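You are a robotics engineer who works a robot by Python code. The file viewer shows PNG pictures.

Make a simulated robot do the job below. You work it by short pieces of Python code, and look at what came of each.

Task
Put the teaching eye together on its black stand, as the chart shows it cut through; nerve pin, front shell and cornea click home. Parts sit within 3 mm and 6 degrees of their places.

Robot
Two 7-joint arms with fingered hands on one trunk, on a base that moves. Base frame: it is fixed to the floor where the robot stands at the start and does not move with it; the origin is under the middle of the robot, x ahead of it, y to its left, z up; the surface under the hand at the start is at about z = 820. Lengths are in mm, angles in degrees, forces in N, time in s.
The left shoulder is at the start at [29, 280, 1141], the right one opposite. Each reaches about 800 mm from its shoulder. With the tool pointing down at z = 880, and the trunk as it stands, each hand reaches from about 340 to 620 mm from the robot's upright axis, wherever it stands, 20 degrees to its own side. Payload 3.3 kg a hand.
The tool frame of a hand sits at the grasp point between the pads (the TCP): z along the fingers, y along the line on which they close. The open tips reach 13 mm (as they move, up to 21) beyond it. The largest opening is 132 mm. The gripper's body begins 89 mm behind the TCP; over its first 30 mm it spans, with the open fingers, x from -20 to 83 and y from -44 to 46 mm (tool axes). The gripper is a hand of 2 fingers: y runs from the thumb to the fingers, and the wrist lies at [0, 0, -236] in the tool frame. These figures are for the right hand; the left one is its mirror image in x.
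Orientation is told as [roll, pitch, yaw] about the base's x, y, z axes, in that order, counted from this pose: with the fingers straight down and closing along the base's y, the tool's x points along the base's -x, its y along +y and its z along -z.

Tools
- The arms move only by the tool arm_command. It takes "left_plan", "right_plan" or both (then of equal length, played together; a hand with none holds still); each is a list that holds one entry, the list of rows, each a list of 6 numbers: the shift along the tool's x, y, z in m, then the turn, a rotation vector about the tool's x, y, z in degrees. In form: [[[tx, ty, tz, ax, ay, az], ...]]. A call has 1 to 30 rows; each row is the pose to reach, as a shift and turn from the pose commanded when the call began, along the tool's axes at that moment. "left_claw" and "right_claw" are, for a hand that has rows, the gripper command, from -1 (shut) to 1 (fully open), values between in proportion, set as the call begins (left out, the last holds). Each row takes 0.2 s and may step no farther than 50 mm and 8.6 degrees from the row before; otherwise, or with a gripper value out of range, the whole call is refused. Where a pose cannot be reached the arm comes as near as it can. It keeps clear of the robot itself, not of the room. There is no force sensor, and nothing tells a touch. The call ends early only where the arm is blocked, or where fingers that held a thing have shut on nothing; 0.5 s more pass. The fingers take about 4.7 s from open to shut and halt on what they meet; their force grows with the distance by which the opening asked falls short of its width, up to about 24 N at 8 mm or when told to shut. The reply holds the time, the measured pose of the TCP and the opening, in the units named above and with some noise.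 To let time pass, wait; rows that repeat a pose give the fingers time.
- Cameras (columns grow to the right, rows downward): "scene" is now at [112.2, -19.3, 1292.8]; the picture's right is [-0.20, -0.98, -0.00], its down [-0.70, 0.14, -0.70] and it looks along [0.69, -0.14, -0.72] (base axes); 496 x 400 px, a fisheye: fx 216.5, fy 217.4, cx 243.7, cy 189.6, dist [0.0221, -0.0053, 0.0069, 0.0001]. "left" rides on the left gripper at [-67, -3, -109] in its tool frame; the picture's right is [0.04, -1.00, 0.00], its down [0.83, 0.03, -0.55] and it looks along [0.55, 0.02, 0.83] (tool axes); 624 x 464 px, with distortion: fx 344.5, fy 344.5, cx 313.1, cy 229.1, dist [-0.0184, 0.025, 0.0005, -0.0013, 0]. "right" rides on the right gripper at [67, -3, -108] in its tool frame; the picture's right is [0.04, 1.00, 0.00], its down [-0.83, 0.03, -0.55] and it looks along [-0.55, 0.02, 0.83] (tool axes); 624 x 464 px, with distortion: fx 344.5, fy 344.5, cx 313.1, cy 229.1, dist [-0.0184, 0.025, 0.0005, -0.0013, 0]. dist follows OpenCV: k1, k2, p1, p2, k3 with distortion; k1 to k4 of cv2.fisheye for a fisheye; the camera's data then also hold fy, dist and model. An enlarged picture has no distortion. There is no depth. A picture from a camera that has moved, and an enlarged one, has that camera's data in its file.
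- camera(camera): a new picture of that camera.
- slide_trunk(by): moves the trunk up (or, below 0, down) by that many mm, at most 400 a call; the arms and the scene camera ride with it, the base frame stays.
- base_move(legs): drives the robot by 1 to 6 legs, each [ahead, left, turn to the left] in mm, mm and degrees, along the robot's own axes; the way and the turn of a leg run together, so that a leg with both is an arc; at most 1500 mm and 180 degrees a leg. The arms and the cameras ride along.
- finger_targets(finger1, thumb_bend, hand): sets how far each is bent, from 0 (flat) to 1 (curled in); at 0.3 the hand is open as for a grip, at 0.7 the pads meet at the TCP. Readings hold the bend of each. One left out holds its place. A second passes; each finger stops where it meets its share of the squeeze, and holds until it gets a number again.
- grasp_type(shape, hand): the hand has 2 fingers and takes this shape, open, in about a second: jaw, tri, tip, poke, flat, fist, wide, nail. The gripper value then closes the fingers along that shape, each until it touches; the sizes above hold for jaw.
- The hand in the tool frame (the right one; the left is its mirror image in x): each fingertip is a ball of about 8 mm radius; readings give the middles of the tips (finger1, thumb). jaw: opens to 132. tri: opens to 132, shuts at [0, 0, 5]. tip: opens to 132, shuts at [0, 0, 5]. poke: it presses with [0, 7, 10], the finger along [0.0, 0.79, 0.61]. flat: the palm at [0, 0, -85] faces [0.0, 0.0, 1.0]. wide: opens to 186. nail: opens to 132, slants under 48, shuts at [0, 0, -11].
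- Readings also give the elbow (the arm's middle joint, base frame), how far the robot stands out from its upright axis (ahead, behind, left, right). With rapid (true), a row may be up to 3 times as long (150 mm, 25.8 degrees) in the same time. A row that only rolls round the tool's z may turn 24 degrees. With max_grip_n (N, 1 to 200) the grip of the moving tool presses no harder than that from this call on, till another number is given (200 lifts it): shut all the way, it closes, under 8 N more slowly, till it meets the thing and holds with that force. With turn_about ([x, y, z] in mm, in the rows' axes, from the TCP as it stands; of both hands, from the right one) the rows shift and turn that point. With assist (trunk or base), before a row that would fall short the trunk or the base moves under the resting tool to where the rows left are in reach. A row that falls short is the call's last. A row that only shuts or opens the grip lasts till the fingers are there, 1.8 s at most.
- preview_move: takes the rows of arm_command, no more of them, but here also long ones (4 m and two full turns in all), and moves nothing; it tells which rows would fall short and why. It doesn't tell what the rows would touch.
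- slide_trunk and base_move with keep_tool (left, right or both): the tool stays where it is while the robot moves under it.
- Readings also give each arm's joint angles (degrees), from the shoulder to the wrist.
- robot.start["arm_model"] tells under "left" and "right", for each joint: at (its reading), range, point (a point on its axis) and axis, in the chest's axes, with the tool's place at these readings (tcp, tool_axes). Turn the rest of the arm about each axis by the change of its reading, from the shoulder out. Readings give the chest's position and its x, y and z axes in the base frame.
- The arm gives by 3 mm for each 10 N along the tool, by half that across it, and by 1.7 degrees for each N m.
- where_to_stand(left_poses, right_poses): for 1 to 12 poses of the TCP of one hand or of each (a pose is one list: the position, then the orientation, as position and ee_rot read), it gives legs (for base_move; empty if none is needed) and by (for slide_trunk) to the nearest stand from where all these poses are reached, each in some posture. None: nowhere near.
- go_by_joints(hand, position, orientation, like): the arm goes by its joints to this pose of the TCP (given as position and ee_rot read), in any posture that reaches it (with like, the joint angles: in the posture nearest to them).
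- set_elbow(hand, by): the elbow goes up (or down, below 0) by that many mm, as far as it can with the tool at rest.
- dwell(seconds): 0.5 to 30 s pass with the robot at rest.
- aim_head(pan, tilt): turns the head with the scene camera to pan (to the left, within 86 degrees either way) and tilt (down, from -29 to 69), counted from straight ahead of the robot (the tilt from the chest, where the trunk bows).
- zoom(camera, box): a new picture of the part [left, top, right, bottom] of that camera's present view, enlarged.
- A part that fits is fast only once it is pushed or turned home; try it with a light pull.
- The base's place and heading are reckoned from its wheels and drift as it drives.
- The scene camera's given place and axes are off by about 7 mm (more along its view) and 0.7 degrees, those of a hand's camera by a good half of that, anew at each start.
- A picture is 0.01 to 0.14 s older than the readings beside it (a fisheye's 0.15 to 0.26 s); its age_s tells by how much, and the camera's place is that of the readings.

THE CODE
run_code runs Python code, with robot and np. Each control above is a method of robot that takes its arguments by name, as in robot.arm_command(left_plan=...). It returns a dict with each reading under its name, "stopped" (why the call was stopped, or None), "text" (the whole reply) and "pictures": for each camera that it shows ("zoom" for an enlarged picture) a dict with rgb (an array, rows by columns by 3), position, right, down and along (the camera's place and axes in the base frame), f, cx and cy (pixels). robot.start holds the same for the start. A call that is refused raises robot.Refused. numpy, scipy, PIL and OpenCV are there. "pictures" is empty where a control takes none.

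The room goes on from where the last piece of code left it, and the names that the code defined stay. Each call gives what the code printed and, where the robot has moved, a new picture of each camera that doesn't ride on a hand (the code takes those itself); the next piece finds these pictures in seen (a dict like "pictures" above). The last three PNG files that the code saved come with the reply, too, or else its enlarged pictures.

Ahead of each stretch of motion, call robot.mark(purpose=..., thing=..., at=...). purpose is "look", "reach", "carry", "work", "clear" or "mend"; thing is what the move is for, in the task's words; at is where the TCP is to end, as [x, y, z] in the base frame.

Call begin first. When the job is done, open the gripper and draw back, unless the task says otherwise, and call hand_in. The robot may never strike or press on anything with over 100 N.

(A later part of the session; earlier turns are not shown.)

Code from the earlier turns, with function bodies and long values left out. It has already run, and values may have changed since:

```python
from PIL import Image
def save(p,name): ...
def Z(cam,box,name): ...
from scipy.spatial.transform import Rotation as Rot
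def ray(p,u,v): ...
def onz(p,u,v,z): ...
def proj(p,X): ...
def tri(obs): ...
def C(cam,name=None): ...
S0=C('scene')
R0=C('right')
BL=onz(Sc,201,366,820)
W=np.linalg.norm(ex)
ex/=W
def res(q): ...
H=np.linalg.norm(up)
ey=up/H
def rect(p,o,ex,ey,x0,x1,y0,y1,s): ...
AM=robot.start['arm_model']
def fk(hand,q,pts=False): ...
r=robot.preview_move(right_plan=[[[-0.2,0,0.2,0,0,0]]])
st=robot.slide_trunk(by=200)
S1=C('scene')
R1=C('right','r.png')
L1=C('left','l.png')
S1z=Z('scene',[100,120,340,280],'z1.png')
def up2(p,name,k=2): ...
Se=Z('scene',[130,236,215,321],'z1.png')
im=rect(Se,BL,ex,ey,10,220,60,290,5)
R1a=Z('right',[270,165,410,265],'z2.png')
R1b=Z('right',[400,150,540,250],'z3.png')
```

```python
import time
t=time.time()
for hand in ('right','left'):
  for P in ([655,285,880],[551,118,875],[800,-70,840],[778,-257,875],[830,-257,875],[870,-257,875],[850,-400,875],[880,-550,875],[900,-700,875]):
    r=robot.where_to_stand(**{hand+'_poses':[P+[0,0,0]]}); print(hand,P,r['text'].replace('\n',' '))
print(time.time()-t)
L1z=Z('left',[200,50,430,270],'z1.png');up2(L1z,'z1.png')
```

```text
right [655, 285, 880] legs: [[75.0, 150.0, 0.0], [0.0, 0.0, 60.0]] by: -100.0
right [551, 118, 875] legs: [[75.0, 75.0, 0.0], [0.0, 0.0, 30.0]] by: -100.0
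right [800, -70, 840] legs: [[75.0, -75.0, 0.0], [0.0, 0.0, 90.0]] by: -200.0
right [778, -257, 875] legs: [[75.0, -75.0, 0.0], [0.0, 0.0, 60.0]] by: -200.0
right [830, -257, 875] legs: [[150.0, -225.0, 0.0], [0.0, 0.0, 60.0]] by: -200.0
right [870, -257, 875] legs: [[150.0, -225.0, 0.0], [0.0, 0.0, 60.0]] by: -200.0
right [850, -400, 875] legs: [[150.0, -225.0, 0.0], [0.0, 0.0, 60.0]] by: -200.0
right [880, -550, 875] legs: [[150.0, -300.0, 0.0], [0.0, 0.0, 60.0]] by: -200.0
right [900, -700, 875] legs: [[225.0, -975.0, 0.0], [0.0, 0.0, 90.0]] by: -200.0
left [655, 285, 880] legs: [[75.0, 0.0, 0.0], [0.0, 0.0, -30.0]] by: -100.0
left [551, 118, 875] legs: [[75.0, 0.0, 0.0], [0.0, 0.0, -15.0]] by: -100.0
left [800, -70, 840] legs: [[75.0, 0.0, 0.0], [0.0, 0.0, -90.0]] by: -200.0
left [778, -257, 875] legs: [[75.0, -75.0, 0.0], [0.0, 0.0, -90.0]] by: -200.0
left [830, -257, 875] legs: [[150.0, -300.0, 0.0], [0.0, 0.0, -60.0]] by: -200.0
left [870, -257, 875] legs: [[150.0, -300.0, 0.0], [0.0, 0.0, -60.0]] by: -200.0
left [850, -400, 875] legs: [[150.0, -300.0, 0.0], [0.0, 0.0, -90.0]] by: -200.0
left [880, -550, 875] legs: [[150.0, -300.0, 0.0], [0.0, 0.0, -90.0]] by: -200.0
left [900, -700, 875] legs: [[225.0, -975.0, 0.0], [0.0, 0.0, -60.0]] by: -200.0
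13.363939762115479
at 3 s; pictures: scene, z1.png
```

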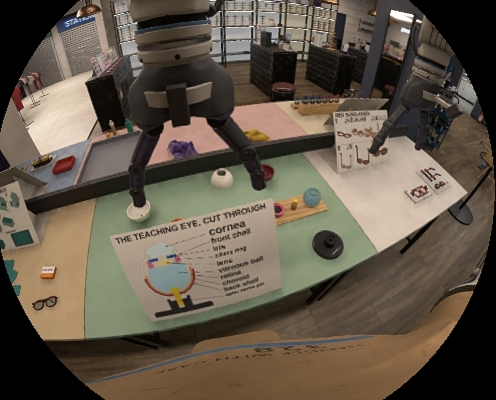

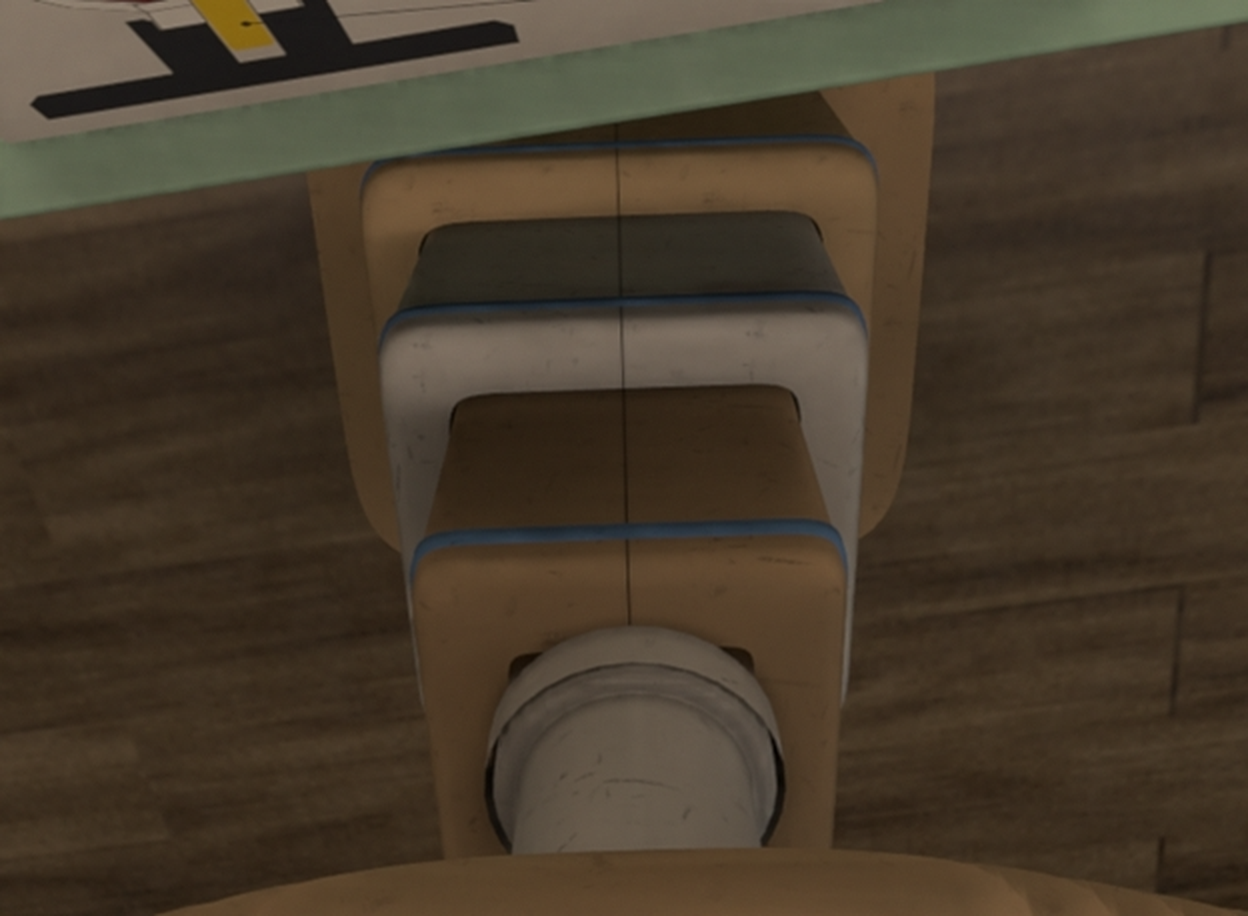

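```python
SH=np.array([16.6,282.0,0.3])
def Rx(a):a=np.radians(a);c,s=np.cos(a),np.sin(a);return np.array([[1,0,0],[0,c,-s],[0,s,c]])
def Ry(a):a=np.radians(a);c,s=np.cos(a),np.sin(a);return np.array([[c,0,s],[0,1,0],[-s,0,c]])
def Rz(a):a=np.radians(a);c,s=np.cos(a),np.sin(a);return np.array([[c,-s,0],[s,c,0],[0,0,1]])
E0=np.array([28.2,0,-291.2]);F0=np.array([-28.2,0,-198.1]);L56=70.7;L6T=236.3
T0=np.array([[0,1,0],[1,0,0],[0,0,-1.]])
def fkl(q):
    R3=Ry(-q[0])@Rx(q[1])@Rz(q[2]);E=SH+R3@E0
    R4=R3@Ry(-q[3]);W5=E+R4@F0
    R5=R4@Rx(q[4]);W6=W5+R5@[0,0,-L56]
    R6=R5@Ry(-q[5]);T=W6+R6@[0,0,-L6T]
    return T,R6@Rz(q[6])@T0,np.array([SH,E,W5,W6,T])
print(fkl(AM['left']['at'])[:2],AM['left']['tcp'])
LO,HI=np.array(AM['left']['range']).T
lu,lf=np.linalg.norm(E0),np.linalg.norm(F0);af=np.arctan2(28.2,198.1);au=np.arctan2(28.2,291.2)
def iks(T,nphi=72):
    # tool straight down, chest frame; returns list of (q[0:6]+yaw offset)
    W6=T+[0,0,L6T];out=[]
    ph=np.linspace(-np.pi,np.pi,nphi,endpoint=False)[:,None];th=np.radians(np.linspace(-115,115,116))[None,:]
    def geo(ph,th):
        # R5=Rz(ph)@Ry(th)
        x5=np.stack([np.cos(ph)*np.cos(th),np.sin(ph)*np.cos(th),-np.sin(th)+0*ph],-1)
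        z5=np.stack([np.cos(ph)*np.sin(th),np.sin(ph)*np.sin(th),np.cos(th)+0*ph],-1)
        v=SH-(W6+L56*z5);D=np.linalg.norm(v,axis=-1)
        c=(lf**2+D**2-lu**2)/(2*lf*D);g=np.arccos(np.clip(c,-1,1))+af
        r=(v*x5).sum(-1)/D-np.sin(g);r=np.where(abs(c)<1,r,np.nan)
        return r,x5,z5,v,D,g
    r=geo(ph,th)[0]
    I,J=np.where(r[:,:-1]*r[:,1:]<0)
    for i,j in zip(I,J):
        t=th[0,j]+(th[0,j+1]-th[0,j])*r[i,j]/(r[i,j]-r[i,j+1]);p_=ph[i,0]
        _,x5,z5,v,D,g=geo(np.array(p_),np.array(t))
        z4=v-(v@x5)*x5;z4/=np.linalg.norm(z4);z4*=np.sign(np.cos(g));y4=np.cross(z4,x5)
        q5=np.degrees(np.arctan2(-z5@y4,z5@z4))
        q4=np.degrees(np.pi-np.arccos((lu**2+lf**2-D**2)/(2*lu*lf))+af+au)
        R3=np.c_[x5,y4,z4]@Ry(q4)
        b=np.degrees(np.arcsin(-R3[1,2]));a=np.degrees(np.arctan2(R3[0,2],R3[2,2]));c=np.degrees(np.arctan2(R3[1,0],R3[1,1]))
        for a_,b_,c_ in((a,b,c),(a+180,180-b,c+180)):
            q=np.array([-a_,b_,c_,q4,q5,np.degrees(t),0]);q=(q+180)%360-180
            if (q[:6]>LO[:6]).all() and (q[:6]<HI[:6]).all(): out.append((q,np.degrees(p_)))
    return out
CH0=BL.copy();CHW=W;CHH=H;CEX=ex.copy();CEY=ey.copy()
def dchart(P):
    d=P-CH0;u=np.clip(d@CEX,0,CHW);v=np.clip(d@CEY,0,CHH)
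    return np.linalg.norm(d-u[...,None]*CEX-v[...,None]*CEY,axis=-1)
ss=np.linspace(0,1,10)[:,None]
def clear(pts):
    S,E,W5,W6,T=pts;Hd=T+(W6-T)*89/236
    return min((dchart(a+ss*(b-a))-r).min() for a,b,r in((S,E,60),(E,W5,55),(W5,W6,55),(W6,Hd,50)))
def best(base,P):
    Rb=Rz(base[2]);o=np.array([base[0],base[1],base[3]])+Rb@[5,-2,0]
    bs=(-99,None,None)
    for q,ph in iks(Rb.T@(np.array(P,float)-o),36):
        pts=fkl(q)[2]@Rb.T+o;c=clear(pts)
        m=min((q-LO)[:6].min(),(HI-q)[:6].min(),q[3]-20,abs(q[1]-90)*1.0,c/2)
        if m>bs[0]:bs=(m,q,c,ph,pts[1])
    return bs
TG=dict(stand=[398,-396,910],standhi=[398,-396,1030],back=[655,285,877],chor=[778,-257,875],ret=[551,118,877],pin=[593,-326,875],vit=[600,-405,885],lens=[557,-100,850],ring=[578,-254,850],iris=[547,-25,848],front=[800,-70,838],cornea=[565,-170,860])
t=time.time()
for k,P in TG.items(): print(k,best([105,-100,-65,1341],P))
print(time.time()-t)
print(onz(S0,318,297,0),onz(S0,160,344,0),onz(S1,308,303,0),onz(S1,170,347,0))
```

```text
(array([269.32,   1.22, -19.65]), array([[-1.  , -0.  ,  0.04],
       [-0.  ,  1.  , -0.  ],
       [-0.04, -0.  , -1.  ]])) [269.5, 1.4, -18.4]
stand (np.float64(17.202439463728055), array([  83.1 ,    9.9 , -111.19,   79.16,  -66.8 ,   -2.59,    0.  ]), np.float64(163.60682654938188), np.float64(-160.0), array([ 511.54, -252.08, 1296.16]))
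standhi (np.float64(13.942252600928185), array([ 115.32,    5.16, -133.06,   97.04,  -47.16,   20.52,    0.  ]), np.float64(185.79204403655868), np.float64(-180.0), array([ 488.  , -245.43, 1448.73]))
back (np.float64(11.44572466313923), array([  99.35,  135.55, -129.87,   72.2 ,  -56.26,    3.23,    0.  ]), np.float64(162.47260998550863), np.float64(-29.999999999999993), array([ 487.57,  261.16, 1292.16]))
chor (np.float64(26.296480313017838), array([ 36.69,  23.04,  27.21,  46.3 , -15.07, -88.7 ,   0.  ]), np.float64(63.72008298771998), np.float64(20.000000000000004), array([ 556.82, -108.68, 1145.45]))
ret (np.float64(15.953172828713548), array([113.12,  73.34, 131.05, 122.95,  28.99, -22.85,   0.  ]), np.float64(80.80982366626566), np.float64(-90.0), array([ 653.86,   60.06, 1349.04]))
pin (np.float64(25.779103500380586), array([  79.98,   36.77, -114.82,   75.04,  -58.22,   -0.2 ,    0.  ]), np.float64(159.7063485357345), np.float64(-130.0), array([ 609.89, -156.22, 1286.4 ]))
vit (np.float64(20.545230965935104), array([ 46.18,  10.52,   4.17,  40.66, -60.59, -85.15,   0.  ]), np.float64(41.09046193187021), np.float64(-49.99999999999999), array([ 513.33, -182.53, 1163.6 ]))
lens (np.float64(17.629142353895844), array([ 18.1 ,  72.37, -57.17, 116.6 , -61.93, -31.52,   0.  ]), np.float64(59.27457517721798), np.float64(-120.00000000000001), array([ 633.6 ,   68.66, 1240.75]))
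ring (np.float64(25.394411046157842), array([  70.16,   48.95, -106.32,   90.78,  -58.61,  -13.28,    0.  ]), np.float64(99.42361795173315), np.float64(-130.0), array([ 633.82,  -93.92, 1262.01]))
iris (np.float64(10.637819189030182), array([-39.25,  55.93,   9.57, 120.96, -73.36, -39.65,   0.  ]), np.float64(57.9265494384111), np.float64(-100.0), array([ 555.42,  173.61, 1200.39]))
front (np.float64(29.334805428900893), array([ 16.42,  33.38,  53.43,  49.33, -50.22, -83.48,   0.  ]), np.float64(64.72022052409964), np.float64(9.99999999999999), array([ 564.61,    0.74, 1124.75]))
cornea (np.float64(22.592142242643263), array([ 58.48,  64.08, -95.28, 109.47, -61.41, -23.43,   0.  ]), np.float64(60.69120355002117), np.float64(-130.0), array([ 648.52,  -12.38, 1259.35]))
0.056084394454956055
[ 366.55 -531.06    0.  ] [256.76 434.07   0.  ] [ 373.38 -525.74    0.  ] [243.45 436.54   0.  ]
at 3 s; pictures: none, as the robot has not moved
```

```python
def best(base,P,fam=True):
    Rb=Rz(base[2]);o=np.array([base[0],base[1],base[3]])+Rb@[5,-2,0]
    bs=(-99,None,None)
    for q,ph in iks(Rb.T@(np.array(P,float)-o),72):
        if fam and not(q[2]<-20 and q[0]>0 and q[1]<135):continue
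        pts=fkl(q)[2]@Rb.T+o;c=clear(pts)
        m=min((q-LO)[:6].min(),(HI-q)[:6].min(),q[3]-20,c/2.5)
        if m>bs[0]:bs=(round(float(m),1),q,round(float(c)),round(float(ph)),pts[1])
    return bs
t=time.time();out=[]
for y in (0,-50,-100,-150,-200):
  for dx in (140,180):
    for h in (-40,-50,-60,-70,-80):
      for z in (1240,1290,1341):
        b=[243-0.113*y-dx,y,h,z];ms=[]
        for k in ('vit','chor','front','back','iris','lens','ret','stand','standhi','cornea'):
            ms.append(best(b,TG[k])[0])
            if ms[-1]<8:break
        out.append((min(ms),b,ms))
out.sort(key=lambda a:-a[0])
for o in out[:25]:print(o)
print(time.time()-t)
```

```text
(12.4, [119.94999999999999, -150, -60, 1341], [23.5, 22.2, 35.7, 14.5, 12.4, 23.5, 17.0, 25.5, 25.0, 24.3])
(12.2, [125.60000000000002, -200, -50, 1341], [24.9, 13.9, 24.9, 29.5, 12.2, 23.7, 26.4, 20.6, 22.4, 24.3])
(9.3, [79.94999999999999, -150, -60, 1290], [22.0, 9.3, 25.9, 21.6, 16.9, 20.9, 21.2, 21.4, 23.8, 18.2])
(7.9, [63.0, 0, -80, 1290], [7.9])
(7.8, [74.30000000000001, -100, -70, 1341], [25.0, 7.8])
(7.7, [114.30000000000001, -100, -60, 1341], [7.7])
(7.6, [79.94999999999999, -150, -50, 1240], [7.6])
(7.6, [85.60000000000002, -200, -80, 1240], [7.6])
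(7.1, [79.94999999999999, -150, -80, 1240], [10.3, 7.1])
(6.8, [119.94999999999999, -150, -70, 1341], [26.4, 29.3, 46.9, 6.8])
(6.7, [68.65, -50, -70, 1290], [6.7])
(6.7, [125.60000000000002, -200, -70, 1240], [13.0, 6.7])
(6.3, [119.94999999999999, -150, -60, 1290], [20.9, 21.6, 29.6, 18.8, 6.3])
(6.1, [108.65, -50, -70, 1341], [11.3, 8.1, 35.4, 6.1])
(5.9, [119.94999999999999, -150, -50, 1341], [5.9])
(5.3, [74.30000000000001, -100, -80, 1341], [25.6, 26.9, 34.3, 9.3, 5.3])
(4.2, [79.94999999999999, -150, -70, 1341], [24.4, 22.9, 29.9, 11.2, 4.2])
(4.2, [85.60000000000002, -200, -60, 1341], [27.2, 17.4, 21.3, 4.2])
(4.1, [125.60000000000002, -200, -70, 1290], [17.7, 18.5, 50.1, 11.4, 4.1])
(3.4, [74.30000000000001, -100, -60, 1290], [3.4])
(3.0, [79.94999999999999, -150, -80, 1290], [23.2, 23.0, 48.7, 3.0])
(3.0, [85.60000000000002, -200, -50, 1240], [19.7, 3.0])
(2.6, [85.60000000000002, -200, -70, 1290], [22.3, 24.1, 2.6])
(2.5, [85.60000000000002, -200, -40, 1240], [2.5])
(2.4, [125.60000000000002, -200, -70, 1341], [23.5, 29.1, 15.7, 2.4])
1.7801785469055176
at 3 s; pictures: none, as the robot has not moved
```

```python
out=[]
for y in (-140,-160,-180,-200,-220,-240):
  for dx in (145,160,175):
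    for h in (-45,-50,-55,-60,-65):
      for z in (1300,1341):
        b=[243-0.113*y-dx,y,h,z];ms=[]
        for k in ('vit','chor','front','back','iris','lens','ret','stand','standhi','cornea'):
            ms.append(best(b,TG[k])[0])
            if ms[-1]<8:break
        out.append((min(ms),np.round(b),ms))
out.sort(key=lambda a:-a[0])
for o in out[:25]:print(o)
for k,P in TG.items(): print(k,best([112,-185,-55,1341],P))
p=Z('left',[0,200,200,464],'z1.png');print(onz(L1,5,290,0),onz(L1,5,290,800),onz(L1,610,310,0),onz(L1,610,310,800),onz(L1,615,420,0))
p=Z('left',[480,230,624,464],'z2.png')
```

```text
(16.1, array([ 114., -140.,  -60., 1341.]), [25.6, 16.4, 32.0, 16.1, 20.8, 23.7, 22.5, 21.1, 20.6, 24.3])
(16.0, array([ 118., -180.,  -55., 1341.]), [25.2, 18.2, 28.5, 16.0, 21.8, 23.7, 25.5, 23.3, 25.5, 24.3])
(15.8, array([ 108., -220.,  -55., 1300.]), [23.3, 24.7, 31.2, 15.8, 16.3, 17.8, 25.9, 19.5, 24.5, 21.1])
(14.7, array([ 101., -160.,  -60., 1300.]), [23.2, 22.6, 30.6, 18.9, 14.7, 18.4, 20.4, 19.8, 25.5, 18.1])
(13.8, array([ 106., -200.,  -55., 1341.]), [26.5, 16.3, 23.1, 13.8, 23.2, 23.7, 29.9, 23.3, 25.8, 24.3])
(12.6, array([ 121., -200.,  -60., 1300.]), [22.7, 23.9, 32.8, 17.3, 12.6, 13.1, 21.9, 19.5, 23.3, 16.7])
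(10.9, array([  95., -240.,  -50., 1300.]), [24.3, 14.2, 18.7, 10.9, 18.7, 22.9, 30.3, 20.8, 24.1, 22.1])
(10.6, array([ 116., -160.,  -55., 1341.]), [23.1, 10.6, 27.2, 24.1, 22.2, 23.7, 23.6, 24.0, 23.0, 24.3])
(10.2, array([ 123., -220.,  -45., 1300.]), [23.8, 10.2, 23.3, 45.8, 18.5, 19.0, 24.6, 19.9, 21.3, 15.7])
(9.3, array([ 114., -140.,  -55., 1300.]), [20.6, 9.3, 29.6, 38.8, 15.1, 11.6, 16.6, 21.4, 23.4, 22.0])
(9.0, array([ 116., -160.,  -55., 1300.]), [21.2, 18.8, 27.6, 29.9, 9.0, 19.2, 18.2, 24.6, 22.0, 24.3])
(8.8, array([ 103., -180.,  -55., 1341.]), [23.6, 8.8, 22.1, 15.0, 11.6, 23.7, 27.8, 23.0, 20.8, 24.3])
(8.8, array([ 125., -240.,  -45., 1341.]), [23.1, 10.4, 16.8, 8.8, 23.2, 23.7, 31.4, 19.9, 21.8, 24.3])
(7.9, array([  88., -180.,  -65., 1341.]), [23.7, 25.3, 28.7, 7.9])
(7.8, array([ 108., -220.,  -55., 1341.]), [24.4, 23.2, 25.5, 7.8])
(7.8, array([  93., -220.,  -55., 1341.]), [24.9, 13.7, 18.2, 12.6, 7.8])
(7.7, array([ 121., -200.,  -50., 1341.]), [23.1, 9.9, 22.1, 29.0, 7.7])
(7.6, array([ 114., -140.,  -65., 1300.]), [23.5, 22.1, 32.4, 13.1, 7.6])
(7.6, array([ 125., -240.,  -60., 1300.]), [20.9, 25.6, 33.0, 12.4, 14.3, 12.1, 17.0, 15.5, 7.6])
(7.3, array([  95., -240.,  -50., 1341.]), [25.3, 7.3])
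(7.2, array([  93., -220.,  -50., 1300.]), [21.6, 7.2])
(7.2, array([  93., -220.,  -60., 1341.]), [24.1, 24.9, 24.4, 7.2])
(6.7, array([  86., -160.,  -60., 1341.]), [24.7, 6.7])
(6.7, array([ 121., -200.,  -65., 1300.]), [22.7, 22.5, 10.6, 13.8, 12.4, 11.3, 6.7])
(6.4, array([ 108., -220.,  -60., 1341.]), [26.6, 29.3, 32.3, 6.4])
stand (22.3, array([  90.98,    3.81, -124.71,   94.63,  -55.38,   -1.65,    0.  ]), 172, -180, array([ 518.32, -283.73, 1330.26]))
standhi (23.9, array([ 113.07,    5.35, -123.09,  108.01,  -54.25,   13.01,    0.  ]), 186, 170, array([ 514.36, -265.11, 1441.6 ]))
back (16.2, array([ 114.86,  124.32, -130.79,   48.9 ,  -66.13,    2.18,    0.  ]), 134, -20, array([ 488.8 ,  205.33, 1262.97]))
chor (16.3, array([  77.88,   35.22, -129.26,   36.29,  -50.54,   28.21,    0.  ]), 163, -105, array([ 615.02, -153.55, 1271.24]))
ret (27.0, array([  24.62,  104.65, -112.74,  116.95,   -2.61,  -13.63,    0.  ]), 81, -85, array([ 572.65,  147.94, 1380.84]))
pin (27.2, array([  82.62,   34.69, -119.76,   83.87,  -55.64,   -2.62,    0.  ]), 160, -140, array([ 616.12, -162.93, 1294.89]))
vit (26.2, array([  82.5 ,   18.88, -120.38,   59.11,  -57.81,    9.8 ,    0.  ]), 166, -135, array([ 572.19, -229.88, 1290.16]))
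lens (23.7, array([ 24.42,  74.65, -66.81, 117.33, -57.54, -30.66,   0.  ]), 59, -120, array([ 608.16,   72.18, 1252.93]))
ring (25.0, array([  78.69,   45.21, -121.96,   97.36,  -51.  ,  -12.63,    0.  ]), 99, -140, array([ 632.48, -109.27, 1283.09]))
iris (-99, None, None)
front (26.1, array([  67.56,   60.68, -120.86,   47.63,  -42.19,   21.96,    0.  ]), 166, -90, array([ 635.65,  -22.68, 1265.46]))
cornea (24.3, array([  71.66,   62.29, -114.95,  112.91,  -53.76,  -22.89,    0.  ]), 61, -135, array([ 639.09,  -20.84, 1280.27]))
[-939.5  1781.05    0.  ] [-210.9   772.87  800.  ] [-1227.8  -1674.03     0.  ] [-336.48 -732.12  800.  ] [-2452.11 -2221.47    -0.  ]
at 3 s; pictures: z1.png, z2.png
```

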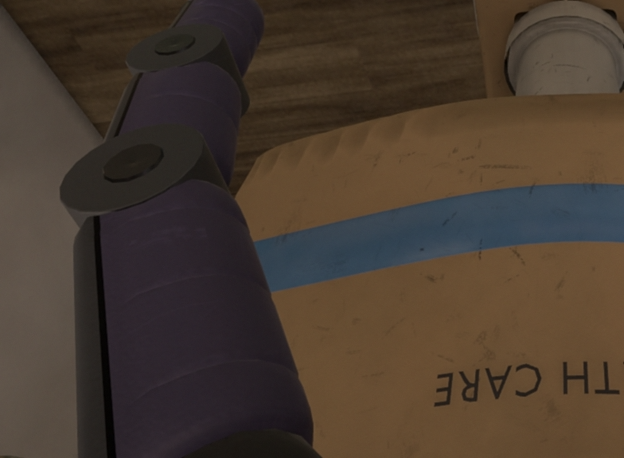

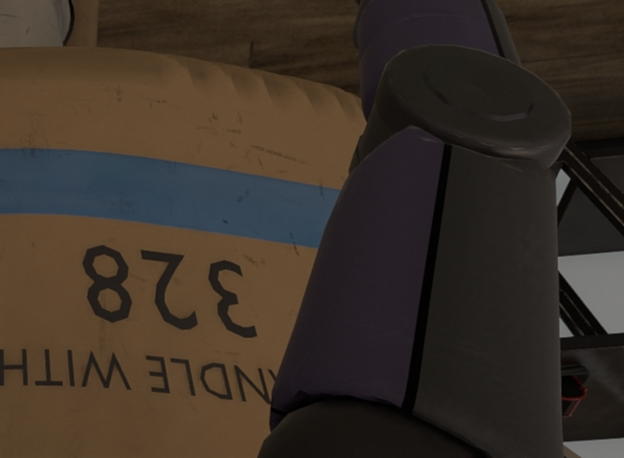

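```python
robot.mark(purpose='reach',thing='back shell',at=[655,285,880])
st=robot.base_move(legs=[[0,0,-56],[208,-4,0]]);print(st['text'])
st=robot.aim_head(pan=30,tilt=50)
S2=C('scene');L2=C('left','l.png')
print({k:v for k,v in S2.items() if k!='rgb'})
```

```text
time_s: 8.2
left_position: [258.2, -421.0, 1307.7]
left_ee_rot: [0.2, 0.1, -57.6]
left_finger_gap: 132.0
left_shape: jaw
left_bend: [0.3, 0.3]
left_fingertips: [[-0.2, 73.5, 5.5], [-0.4, -75.6, 5.3]]
left_joint angles: [151.3, -10.9, -105.2, 81.5, -69.8, 63.1, -84.0]
left_elbow: [366.1, -211.0, 1583.0]
right_position: [-39.3, -680.8, 1292.5]
right_ee_rot: [0.1, 0.2, -57.6]
right_finger_gap: 131.9
right_shape: jaw
right_bend: [0.3, 0.3]
right_fingertips: [[0.4, 74.2, 5.2], [0.0, -74.5, 4.6]]
right_joint angles: [-19.3, 146.4, 31.7, 95.3, -82.3, 51.3, 35.3]
right_elbow: [-186.0, -515.2, 1568.4]
trunk travel left (down, up): [-623.0, 138.0]
robot x, y, heading: [107.6, -175.8, -57.9]
stands out: [394.0, 296.0, 339.0, 507.0]
chest position: [109.4, -183.5, 1341.2]
chest axes: [[0.5363, -0.844, -0.0061], [0.844, 0.5363, 0.0019], [0.0017, -0.0062, 1.0]]
head pan, tilt: [-11.3, 45.5]
{'position': array([ 187.7, -230.9, 1487.1]), 'right': array([-0.46, -0.89, -0.  ]), 'down': array([-0.68,  0.36, -0.64]), 'along': array([ 0.57, -0.3 , -0.77]), 'f': 216.5, 'cx': 243.7, 'cy': 189.6, 'fy': 217.4, 'dist': array([ 0.02, -0.01,  0.01,  0.  ]), 'model': 'fisheye', 'age_s': 0.185}
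at 10 s; pictures: scene, l.png
```

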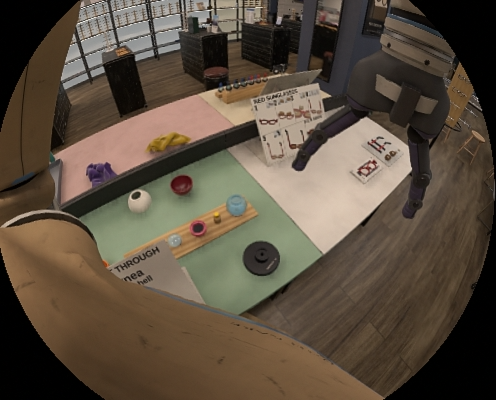

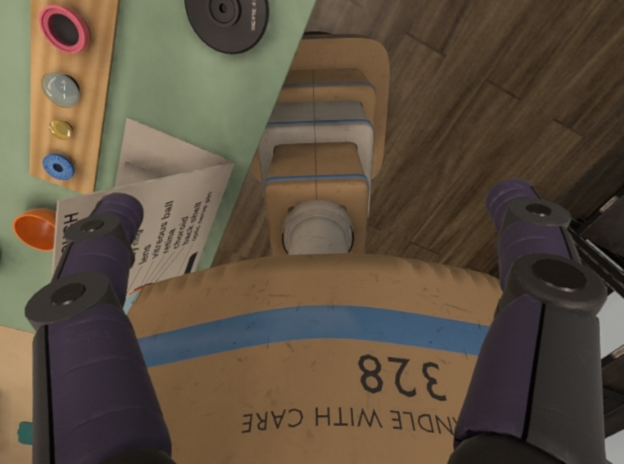

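```python
np.set_printoptions(precision=4)
for i in range(4):
    r=robot.camera(camera='left');p=r['pictures']['left'];print(p['position'],p['right'],p['down'],p['along'])
print(r['text'])
np.set_printoptions(precision=2)
for n,(u,v,z) in dict(standhole=(223,8,856),ring=(64,29,858),cornea=(59,89,858),lens=(59,129,845),iris=(57,166,846),ret=(36,232,872),chartBR=(234,163,820),chartfoot=(127,118,820),e1=(316,2,820),e2=(211,266,820)).items():
    print(n,onz(L2,u,v,z))
for n,(u,v,z) in dict(standhole=(262,256,856),ring=(198,228,858),cornea=(175,240,858),vit=(236,205,872),chor=(181,183,870),front=(138,195,871),chartBR=(207,306,820),chartTR=(166,239,1086)).items():
    print('S',n,onz(S2,u,v,z))
S2a=Z('scene',[222,218,302,298],'z1.png');up2(S2a,'z1.png')
S2b=Z('scene',[285,30,465,225],'z2.png');up2(S2b,'z2.png')
```

```text
[ 291.6 -476.7 1418.2] [-0.8653 -0.5011 -0.0031] [-0.4187  0.7196  0.554 ] [-0.2755  0.4808 -0.8324]
[ 291.6 -476.7 1418.2] [-0.8653 -0.5011 -0.0031] [-0.4187  0.7196  0.554 ] [-0.2755  0.4808 -0.8324]
[ 291.6 -476.7 1418.2] [-0.8653 -0.5011 -0.0031] [-0.4187  0.7196  0.554 ] [-0.2755  0.4808 -0.8324]
[ 291.6 -476.7 1418.2] [-0.8653 -0.5011 -0.0031] [-0.4187  0.7196  0.554 ] [-0.2755  0.4808 -0.8324]
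taken
standhole [ 395.96 -406.43  856.  ]
ring [ 578.44 -270.08  858.  ]
cornea [ 573.75 -181.06  858.  ]
lens [ 571.4  -106.22  845.  ]
iris [564.41 -33.92 846.  ]
ret [566.85 111.57 872.  ]
chartBR [ 293.98 -184.86  820.  ]
chartfoot [ 485.87 -169.21  820.  ]
e1 [ 288.55 -476.77  820.  ]
e2 [242.14  70.62 820.  ]
S standhole [ 392.77 -400.64  856.  ]
S ring [ 577.88 -259.55  858.  ]
S cornea [ 569.17 -172.13  858.  ]
S vit [ 594.99 -412.22  872.  ]
S chor [ 790.66 -267.43  870.  ]
S front [814.93 -88.55 871.  ]
S chartBR [ 335.02 -182.42  820.  ]
S chartTR [ 441.75 -175.65 1086.  ]
at 10 s; pictures: z1.png, z2.png
```

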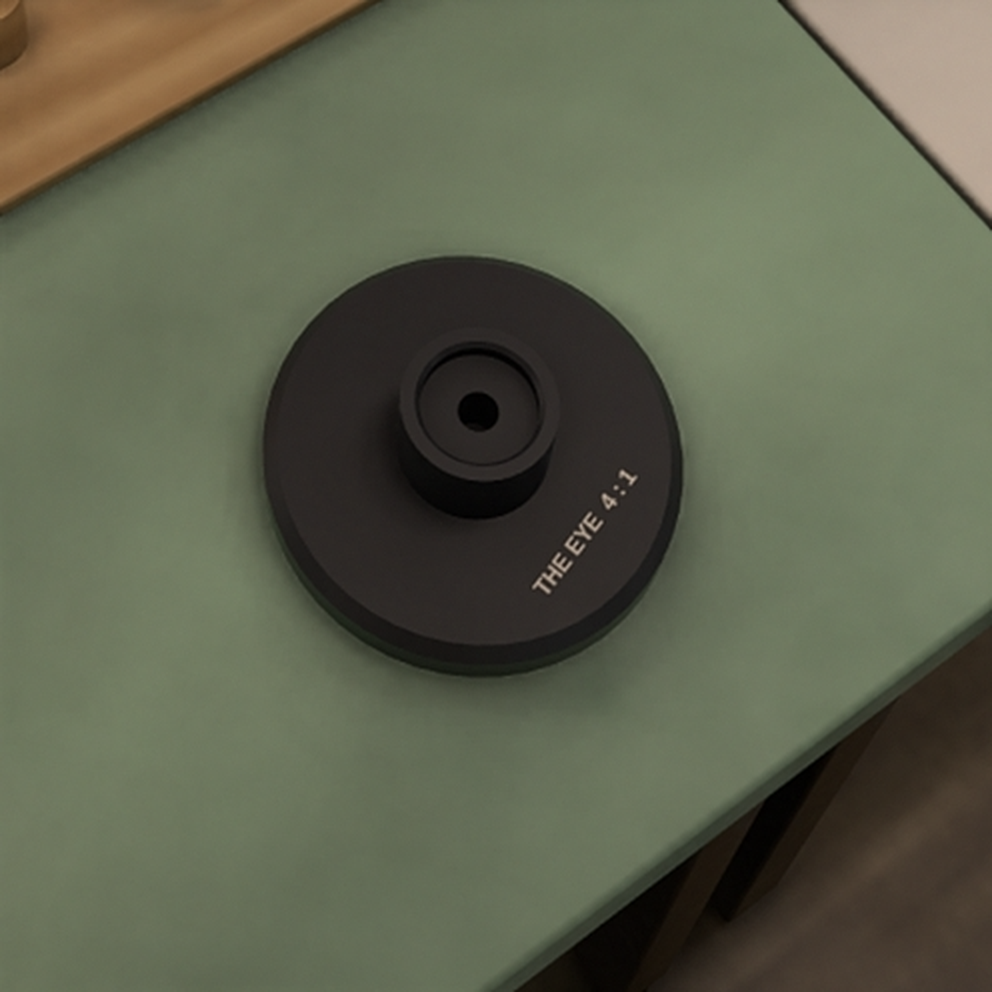

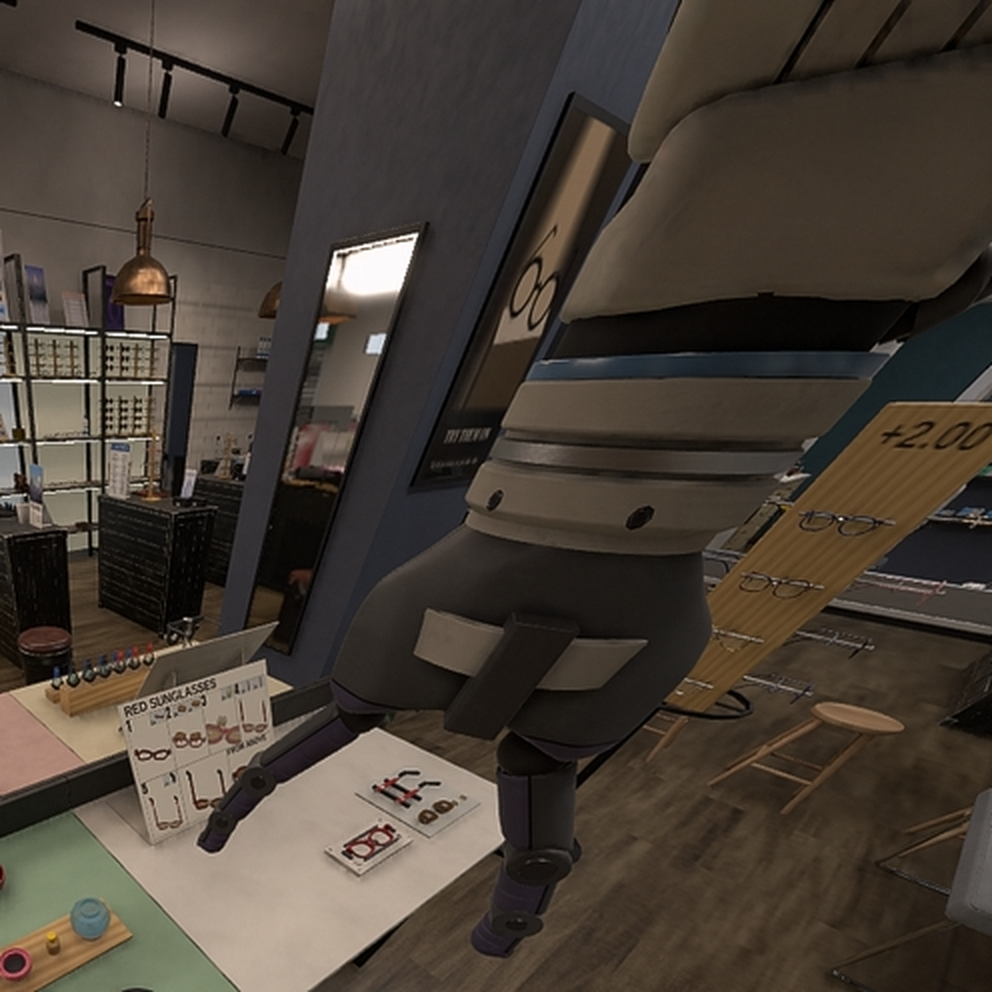

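```python
from scipy.interpolate import CubicSpline, PchipInterpolator
RD=np.diag([-1.,1,-1])
def Rof(e): return Rz(e[2])@Ry(e[1])@Rx(e[0])@RD
def eof(R): return Rot.from_matrix(R@RD).as_euler('xyz',degrees=True)
print(st['left_position'],st['left_ee_rot'])
Rm=Rof(st['left_ee_rot']);print(Rm.T@(L2['position']-st['left_position']),Rm.T@np.array([L2['right'],L2['down'],L2['along']]).T)
cmd=np.r_[(np.array(st['left_position'])+[258.2,-421.0,1307.7])/2,(np.array(st['left_ee_rot'])+[0.2,0.1,-57.6])/2]
LOG=[]
def path(wps,step=42,astep=7.5,start=None,ease=True,smooth=True):
    P=np.array([cmd if start is None else start]+[np.array(w,float) for w in wps])
    def cost(d): return np.maximum(np.linalg.norm(d[:,:3],axis=1)/step,np.linalg.norm(d[:,3:],axis=1)/astep)
    s=np.r_[0,np.cumsum(cost(np.diff(P,axis=0))+1e-6)]
    t=np.linspace(0,s[-1],600)
    Q=PchipInterpolator(s,P)(t) if (len(P)>2 and smooth) else np.stack([np.interp(t,s,P[:,i]) for i in range(6)],1)
    c=np.r_[0,np.cumsum(cost(np.diff(Q,axis=0))+1e-12)];L=c[-1]
    if ease and L>1.0:
        n=int(np.ceil(L-1.0));w=np.r_[0.5,np.ones(n),0.5]
    else: w=np.ones(max(1,int(np.ceil(L))))
    u=np.cumsum(w)/w.sum()*L
    return np.stack([np.interp(u,c,Q[:,i]) for i in range(6)],1)
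def rows(Q,start=None):
    c=cmd if start is None else start;R=Rof(c[3:])
    return [[float(x) for x in np.r_[R.T@(q[:3]-c[:3])/1000,Rot.from_matrix(R.T@Rof(q[3:])).as_rotvec(degrees=True)]] for q in Q]
def armpts(s):
    Rc=np.array(s['chest axes']).T
    return fkl(s['left_joint angles'])[2]@Rc.T+s['chest position']
def rep(s):
    print('t',s['time_s'],'stop',s['stopped'],'pos',s['left_position'],s['left_ee_rot'],'d',np.r_[s['left_position'],s['left_ee_rot']]-cmd,'\n  gap',s['left_finger_gap'],s['left_bend'],s['left_fingertips'],'q',s['left_joint angles'],'elb',s['left_elbow'],'chest',s['chest position'],'clr %.0f'%clear(armpts(s)))
    ex_=[l for l in s['text'].split('\n') if l.split(':')[0] not in robot.start]
    if ex_:print('  ',ex_)
def play(Q,**kw):
    global cmd,st
    st=robot.arm_command(left_plan=[rows(Q)],**kw);cmd=np.array(Q[-1],float);LOG.append((cmd.copy(),{k:v for k,v in st.items() if k!='pictures'}));rep(st);return st
def go(wps,step=42,astep=7.5,ease=True,smooth=True,**kw): return play(path(wps,step,astep,ease=ease,smooth=smooth),**kw)
def prev(wps,**kw):
    Q=path(wps,**kw);print(len(Q),robot.preview_move(left_plan=[rows(Q)])['text'])
def P6(x,y,z,yaw): return np.array([x,y,z,0,0,yaw],float)
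PICS={}
def shot(name,cam='left',box=None,k=None):
    p=(robot.camera(camera=cam)['pictures'][cam] if box is None else robot.zoom(camera=cam,box=[int(round(b)) for b in box])['pictures']['zoom'])
    p=dict(p);p['cam']=cam;p['cmd']=cmd.copy();p['meas']=np.r_[st['left_position'],st['left_ee_rot']];p['st']={k_:v for k_,v in st.items() if k_!='pictures'};p['name']=name
    PICS[name]=p
    if k: up2(p,name+'.png',k)
    return p
prev([P6(420,-395,1080,-45)])
prev([P6(420,-395,1080,-45),P6(620,-250,1040,-15),P6(700,10,1020,25),P6(665,275,980,60)])
```

```text
[258.3, -421.0, 1307.7] [0.2, 0.1, -57.6]
[ -64.68   -1.34 -110.62] [[ 0.04  0.83  0.55]
 [-1.    0.03  0.02]
 [-0.   -0.55  0.83]]
8 every row is in reach
left fingertips at the last pose, as now bent (base frame): [[473.0, -340.0, 1076.0], [368.0, -445.0, 1077.0]]
27 left hand would fall short: row 17, 18, 19, 20, 21, 22, 23, 24, 25, 26, 27 (row 17: joint 3, 5 at its end (1 is at the shoulder); short by 10.0 mm and 1.0 degrees; another posture of the arm reaches the last pose; with assist the robot looks for a place from which the rows are in reach)
left fingertips at the last pose, as now bent (base frame): [[601.0, 315.0, 975.0], [730.0, 241.0, 975.0]]
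at 10 s; pictures: scene
```

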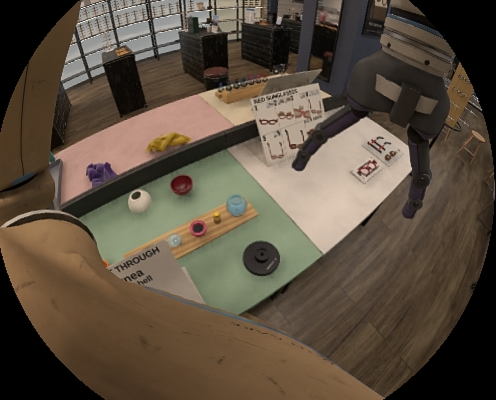

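```python
def iks(T,nphi=120):
    W6=T+[0,0,L6T];out=[]
    ph=np.linspace(-np.pi,np.pi,nphi+1)[:,None];th=np.radians(np.linspace(-115,115,78))[None,:]
    def geo(ph,th):
        x5=np.stack([np.cos(ph)*np.cos(th),np.sin(ph)*np.cos(th),-np.sin(th)+0*ph],-1)
        z5=np.stack([np.cos(ph)*np.sin(th),np.sin(ph)*np.sin(th),np.cos(th)+0*ph],-1)
        v=SH-(W6+L56*z5);D=np.linalg.norm(v,axis=-1)
        c=(lf**2+D**2-lu**2)/(2*lf*D);g=np.arccos(np.clip(c,-1,1))+af
        r=(v*x5).sum(-1)/D-np.sin(g);r=np.where(abs(c)<1,r,np.nan)
        return r,x5,z5,v,D,g
    r=geo(ph,th)[0];cand=[]
    for i,j in zip(*np.where(r[:,:-1]*r[:,1:]<0)): cand.append((ph[i,0],th[0,j]+(th[0,j+1]-th[0,j])*r[i,j]/(r[i,j]-r[i,j+1])))
    for i,j in zip(*np.where(r[:-1]*r[1:]<0)): cand.append((ph[i,0]+(ph[i+1,0]-ph[i,0])*r[i,j]/(r[i,j]-r[i+1,j]),th[0,j]))
    for p_,t in cand:
        _,x5,z5,v,D,g=geo(np.array(p_),np.array(t))
        z4=v-(v@x5)*x5;z4/=np.linalg.norm(z4);z4*=np.sign(np.cos(g));y4=np.cross(z4,x5)
        q5=np.degrees(np.arctan2(-z5@y4,z5@z4))
        q4=np.degrees(np.pi-np.arccos(np.clip((lu**2+lf**2-D**2)/(2*lu*lf),-1,1))+af+au)
        R3=np.c_[x5,y4,z4]@Ry(q4)
        b=np.degrees(np.arcsin(-R3[1,2]));a=np.degrees(np.arctan2(R3[0,2],R3[2,2]));c=np.degrees(np.arctan2(R3[1,0],R3[1,1]))
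        for a_,b_,c_ in((a,b,c),(a+180,180-b,c+180)):
            q=np.array([-a_,b_,c_,q4,q5,np.degrees(t),0]);q=(q+180)%360-180
            if (q[:6]>LO[:6]).all() and (q[:6]<HI[:6]).all(): out.append((q,np.degrees(p_)))
    return out
def fam(P,yaw):
    Rc=np.array(st['chest axes']).T;o=np.array(st['chest position']);hd=np.degrees(np.arctan2(Rc[1,0],Rc[0,0]))
    res=[]
    for q,ph in iks(Rc.T@(np.array(P,float)-o)):
        q[6]=(90+yaw-hd-ph+180)%360-180
        pts=fkl(q)[2]@Rc.T+o;a=pts[3]-pts[0];a/=np.linalg.norm(a);u=np.array([0,0,1])-a*a[2];u/=np.linalg.norm(u);l=np.cross(u,a);e=pts[1]-pts[0]
        res.append((np.degrees(np.arctan2(e@l,e@u)),q,clear(pts),pts[1]))
    res.sort(key=lambda a:a[0]);return res
def showfam(P,yaw,d=15):
    print(P,yaw);last=-999
    for s,q,c,e in fam(P,yaw):
        if s-last>=d: last=s;print('   sw %4.0f'%s,np.round(q).astype(int),'clr %d'%c,np.round(e).astype(int))
for P,y in (([420,-395,1080],-45),([620,-250,1040],-15),([700,10,1020],25),([700,10,950],25),([690,150,950],40),([665,275,950],60),([665,275,876],60),([560,112,876],0)): showfam(P,y)
```

```text
[420, -395, 1080] -45
   sw   19 [ 135    0 -145  112  -27   25  -64] clr 193 [ 463 -245 1528]
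   sw   39 [ 123   11 -125  110  -53   21  -71] clr 193 [ 520 -242 1484]
   sw   58 [ 108   17 -104  107  -76   14  -77] clr 193 [ 553 -247 1424]
[620, -250, 1040] -15
   sw  -66 [ 98 -22  99 112  81   4 -47] clr 144 [ 436 -326 1375]
   sw  -48 [112 -17 120 114  61  10 -51] clr 144 [ 447 -308 1435]
   sw  -31 [124  -9 138 116  40  14 -56] clr 144 [ 470 -275 1484]
   sw   30 [-44 141  14 116 -39  15 -77] clr 144 [ 604 -104 1487]
   sw   47 [ 126   52 -143  114  -61   10  -83] clr 144 [ 632  -70 1437]
   sw   63 [ 109   60 -116  112  -78    6  -86] clr 144 [ 645  -56 1385]
[700, 10, 1020] 25
   sw  -69 [ 93  26  95 106  83   1 -49] clr 198 [ 620 -173 1350]
   sw  -52 [107  28 104 108  65   7 -54] clr 207 [ 619 -159 1406]
   sw  -32 [125  33 113 111  41  13 -61] clr 207 [ 613 -116 1464]
   sw  -16 [-40 142 -60 112  20  16 -67] clr 207 [ 605  -65 1495]
   sw    5 [-20 132 -54 112  -8  17 -76] clr 207 [ 593   12 1504]
   sw   27 [  4 121 -53 111 -36  14 -85] clr 207 [ 581   86 1474]
   sw   42 [ 26 114 -58 110 -54  10 -91] clr 207 [ 575  125 1435]
   sw   59 [ 59 108 -75 107 -73   4 -96] clr 205 [ 570  150 1382]
[700, 10, 950] 25
   sw  -73 [ 80  26 105  98  81 -10 -42] clr 173 [ 617 -169 1290]
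   sw  -54 [ 94  31 115 102  63  -1 -49] clr 197 [ 628 -155 1347]
   sw  -38 [108  37 123 104  45   4 -55] clr 205 [ 634 -124 1393]
   sw  -19 [-56 135 -50 106  23   9 -64] clr 207 [ 634  -69 1432]
   sw   -1 [140  55 134 106   1  10 -73] clr 207 [ 627   -8 1446]
   sw   17 [-20 115 -46 106 -21   9 -82] clr 207 [ 615   54 1435]
   sw   35 [ 14 106 -60 104 -43   5 -91] clr 206 [ 599  107 1399]
   sw   54 [  72  103 -100  102  -63   -1  -99] clr 197 [ 582  140 1349]
   sw   72 [ -60   72   51   98  -81  -10 -105] clr 173 [ 567  151 1292]
[690, 150, 950] 40
   sw  -75 [ 72  51 110  84  83 -10 -39] clr 174 [ 643  -43 1283]
   sw  -57 [ 91  55 112  89  67   1 -46] clr 193 [ 648  -32 1333]
   sw  -39 [112  59 112  92  49  10 -55] clr 203 [ 644   -6 1379]
   sw  -24 [134  63 108  95  31  15 -64] clr 207 [ 631   27 1411]
   sw   -6 [-15 114 -81  96   7  17 -76] clr 207 [ 606   77 1432]
   sw   12 [ 18 113 -93  96 -17  17 -88] clr 207 [ 576  128 1428]
   sw   28 [  46  115 -102   94  -36   13  -98] clr 207 [ 550  164 1405]
   sw   43 [  72  117 -109   91  -54    7 -107] clr 203 [ 528  190 1369]
   sw   60 [  94  121 -113   88  -70   -1 -115] clr 186 [ 510  202 1324]
[665, 275, 950] 60
   sw -180 [  -8   32  107   78   -2 -111  106] clr 9 [ 485   86 1115]
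   sw  -71 [ 42  73 136  57  84 -10 -17] clr 172 [ 612   83 1281]
   sw  -55 [ 70  79 128  63  72   4 -26] clr 186 [ 615   87 1314]
   sw  -40 [-58  99 -85  69  57  16 -38] clr 197 [ 611   98 1349]
   sw  -23 [  -3  103 -119   75   35   25  -53] clr 204 [ 595  119 1383]
   sw   -8 [  26  109 -127   78   11   29  -68] clr 207 [ 569  145 1402]
   sw   10 [  49  116 -127   77  -16   29  -86] clr 207 [ 536  177 1400]
   sw   25 [  67  121 -124   74  -39   24 -101] clr 206 [ 510  200 1379]
   sw   42 [  85  125 -118   68  -60   14 -116] clr 195 [ 490  214 1343]
   sw   58 [  99  128 -111   62  -75    1 -127] clr 172 [ 480  217 1308]
   sw  170 [ -18   35   88   71   52 -114   70] clr 17 [ 480  115 1132]
[665, 275, 876] 60
   sw -180 [ -8  30 104  66   6 -97 100] clr 0 [ 478   79 1107]
   sw -164 [ -5  39  96  51  61 -92  52] clr 45 [ 518   83 1135]
   sw -146 [ -1  45 102  43  73 -82  37] clr 73 [ 541   84 1156]
   sw -131 [  2  49 109  39  77 -73  28] clr 90 [ 555   85 1171]
   sw -114 [  6  53 119  37  79 -61  21] clr 105 [ 566   87 1188]
   sw  -96 [  9  58 132  36  80 -46  13] clr 120 [ 576   91 1205]
   sw  -29 [  17   87 -146   60   43   20  -41] clr 181 [ 594  121 1305]
   sw   29 [  97  118 -146   60  -43   20 -110] clr 175 [ 516  196 1305]
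   sw   45 [ 111  124 -135   52  -61    7 -128] clr 147 [ 501  199 1273]
   sw   62 [ -57   52   59   43  -73  -10 -143] clr 119 [ 494  193 1244]
   sw   78 [ -49   49   73   38  -78  -28 -155] clr 99 [ 490  186 1224]
   sw   95 [ 139  134  -92   36  -80  -46 -164] clr 80 [ 486  178 1206]
   sw  113 [ -35   44   99   37  -79  -61 -172] clr 63 [ 482  169 1188]
   sw  129 [ 151  138  -73   39  -77  -73 -179] clr 49 [ 480  158 1173]
   sw  145 [156 140 -66  43 -73 -82 172] clr 36 [ 479  144 1157]
   sw  161 [163 143 -62  50 -64 -90 160] clr 21 [ 480  124 1139]
   sw  176 [ -9  32 114  63 -32 -96 130] clr 2 [ 477   91 1113]
[560, 112, 876] 0
   sw -178 [   2   -6   98  116   -5 -109   55] clr -51 [ 356  -54 1049]
   sw -163 [  15   -2  116  115  -37 -111   67] clr -52 [ 404  -88 1056]
   sw  -79 [  60   41  132  111   79  -28 -100] clr 88 [ 621  -77 1221]
   sw  -63 [  72   50  137  113   64  -23 -104] clr 88 [ 639  -53 1269]
   sw  -45 [  89   61  138  114   46  -18 -110] clr 88 [ 646  -11 1318]
   sw  -28 [ 112   70  131  115   29  -15 -116] clr 88 [ 636   39 1354]
   sw  -13 [ 155   77  103  116   13  -13 -122] clr 88 [ 613   90 1375]
   sw    3 [  30  105 -117  116   -3  -13 -128] clr 88 [ 580  139 1380]
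   sw   18 [  62  113 -135  116  -20  -14 -134] clr 88 [ 539  181 1369]
   sw   34 [  82  123 -139  115  -36  -16 -140] clr 88 [ 495  212 1343]
   sw   49 [  96  132 -136  114  -52  -19 -146] clr 89 [ 453  227 1305]
   sw   70 [ 111  143 -130  112  -71  -25 -152] clr 89 [ 410  226 1248]
   sw  150 [ -24    2   60  113   62 -114   31] clr -54 [ 328   61 1071]
   sw  167 [ -11   -5   79  115   28 -110   43] clr -50 [ 330   -4 1054]
at 10 s; pictures: none, as the robot has not moved
```

```python
def pv(wps,step=42,**kw):
    Q=path(wps,step=step,**kw)
    while len(Q)>30:
        step*=1.15;Q=path(wps,step=step,astep=7.5*step/42,**kw)
    t=robot.preview_move(left_plan=[rows(Q)])['text'].split('\n')[0]
    import re
    m=re.search(r'\(row (\d+): ([^)]*\)[^;]*;[^;]*)',t)
    return 'ok' if t.startswith('every') else (len(Q),Q[int(m.group(1))-1].round(),m.group(2)) if m else t
t=time.time()
for z in (920,950,980):
  for xx in (640,700,760):
    print(z,xx,pv([P6(420,-395,1050,-45),P6(xx-70,-270,z+10,-15),P6(xx,10,z,25),P6(665,275,z,60),P6(665,275,876,60)]))
print(time.time()-t)
```

```text
920 640 ok
920 700 ok
920 760 ok
950 640 ok
950 700 ok
950 760 ok
980 640 ok
980 700 ok
980 760 ok
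3.109341859817505
at 10 s; pictures: scene
```

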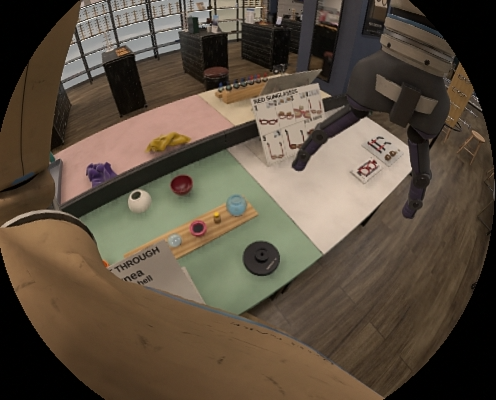

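```python
robot.mark(purpose='reach',thing='back shell',at=[665,275,876])
go([P6(420,-398,1020,-40)])
a=shot('a0',k=2);shot('a0s','scene')
print(proj(a,[396,-404,856]))
u,v=proj(a,[396,-404,845])[0]
shot('a0z',box=[u-110,v-85,u+110,v+85],k=2);
print(Rof(st['left_ee_rot']).T@(a['position']-st['left_position']))
```

```text
t 12.6 stop None pos [420.5, -394.6, 1021.2] [0.1, 0.0, -40.2] d [ 0.5  3.4  1.2  0.1  0.  -0.2] 
  gap 132.0 [0.3, 0.3] [[-0.2, 73.5, 5.5], [-0.4, -75.6, 5.3]] q [110.6, 12.2, -122.5, 108.9, -57.6, 10.2, -68.7] elb [531.8, -257.4, 1427.3] chest [110.8, -184.3, 1341.1] clr 177
   ["left joints allow a turn about the tool's z of: [110.0, -240.0]"]
[[343.9  117.77]]
[ -65.15   -2.23 -110.  ]
at 13 s; pictures: scene, a0.png, a0z.png
```

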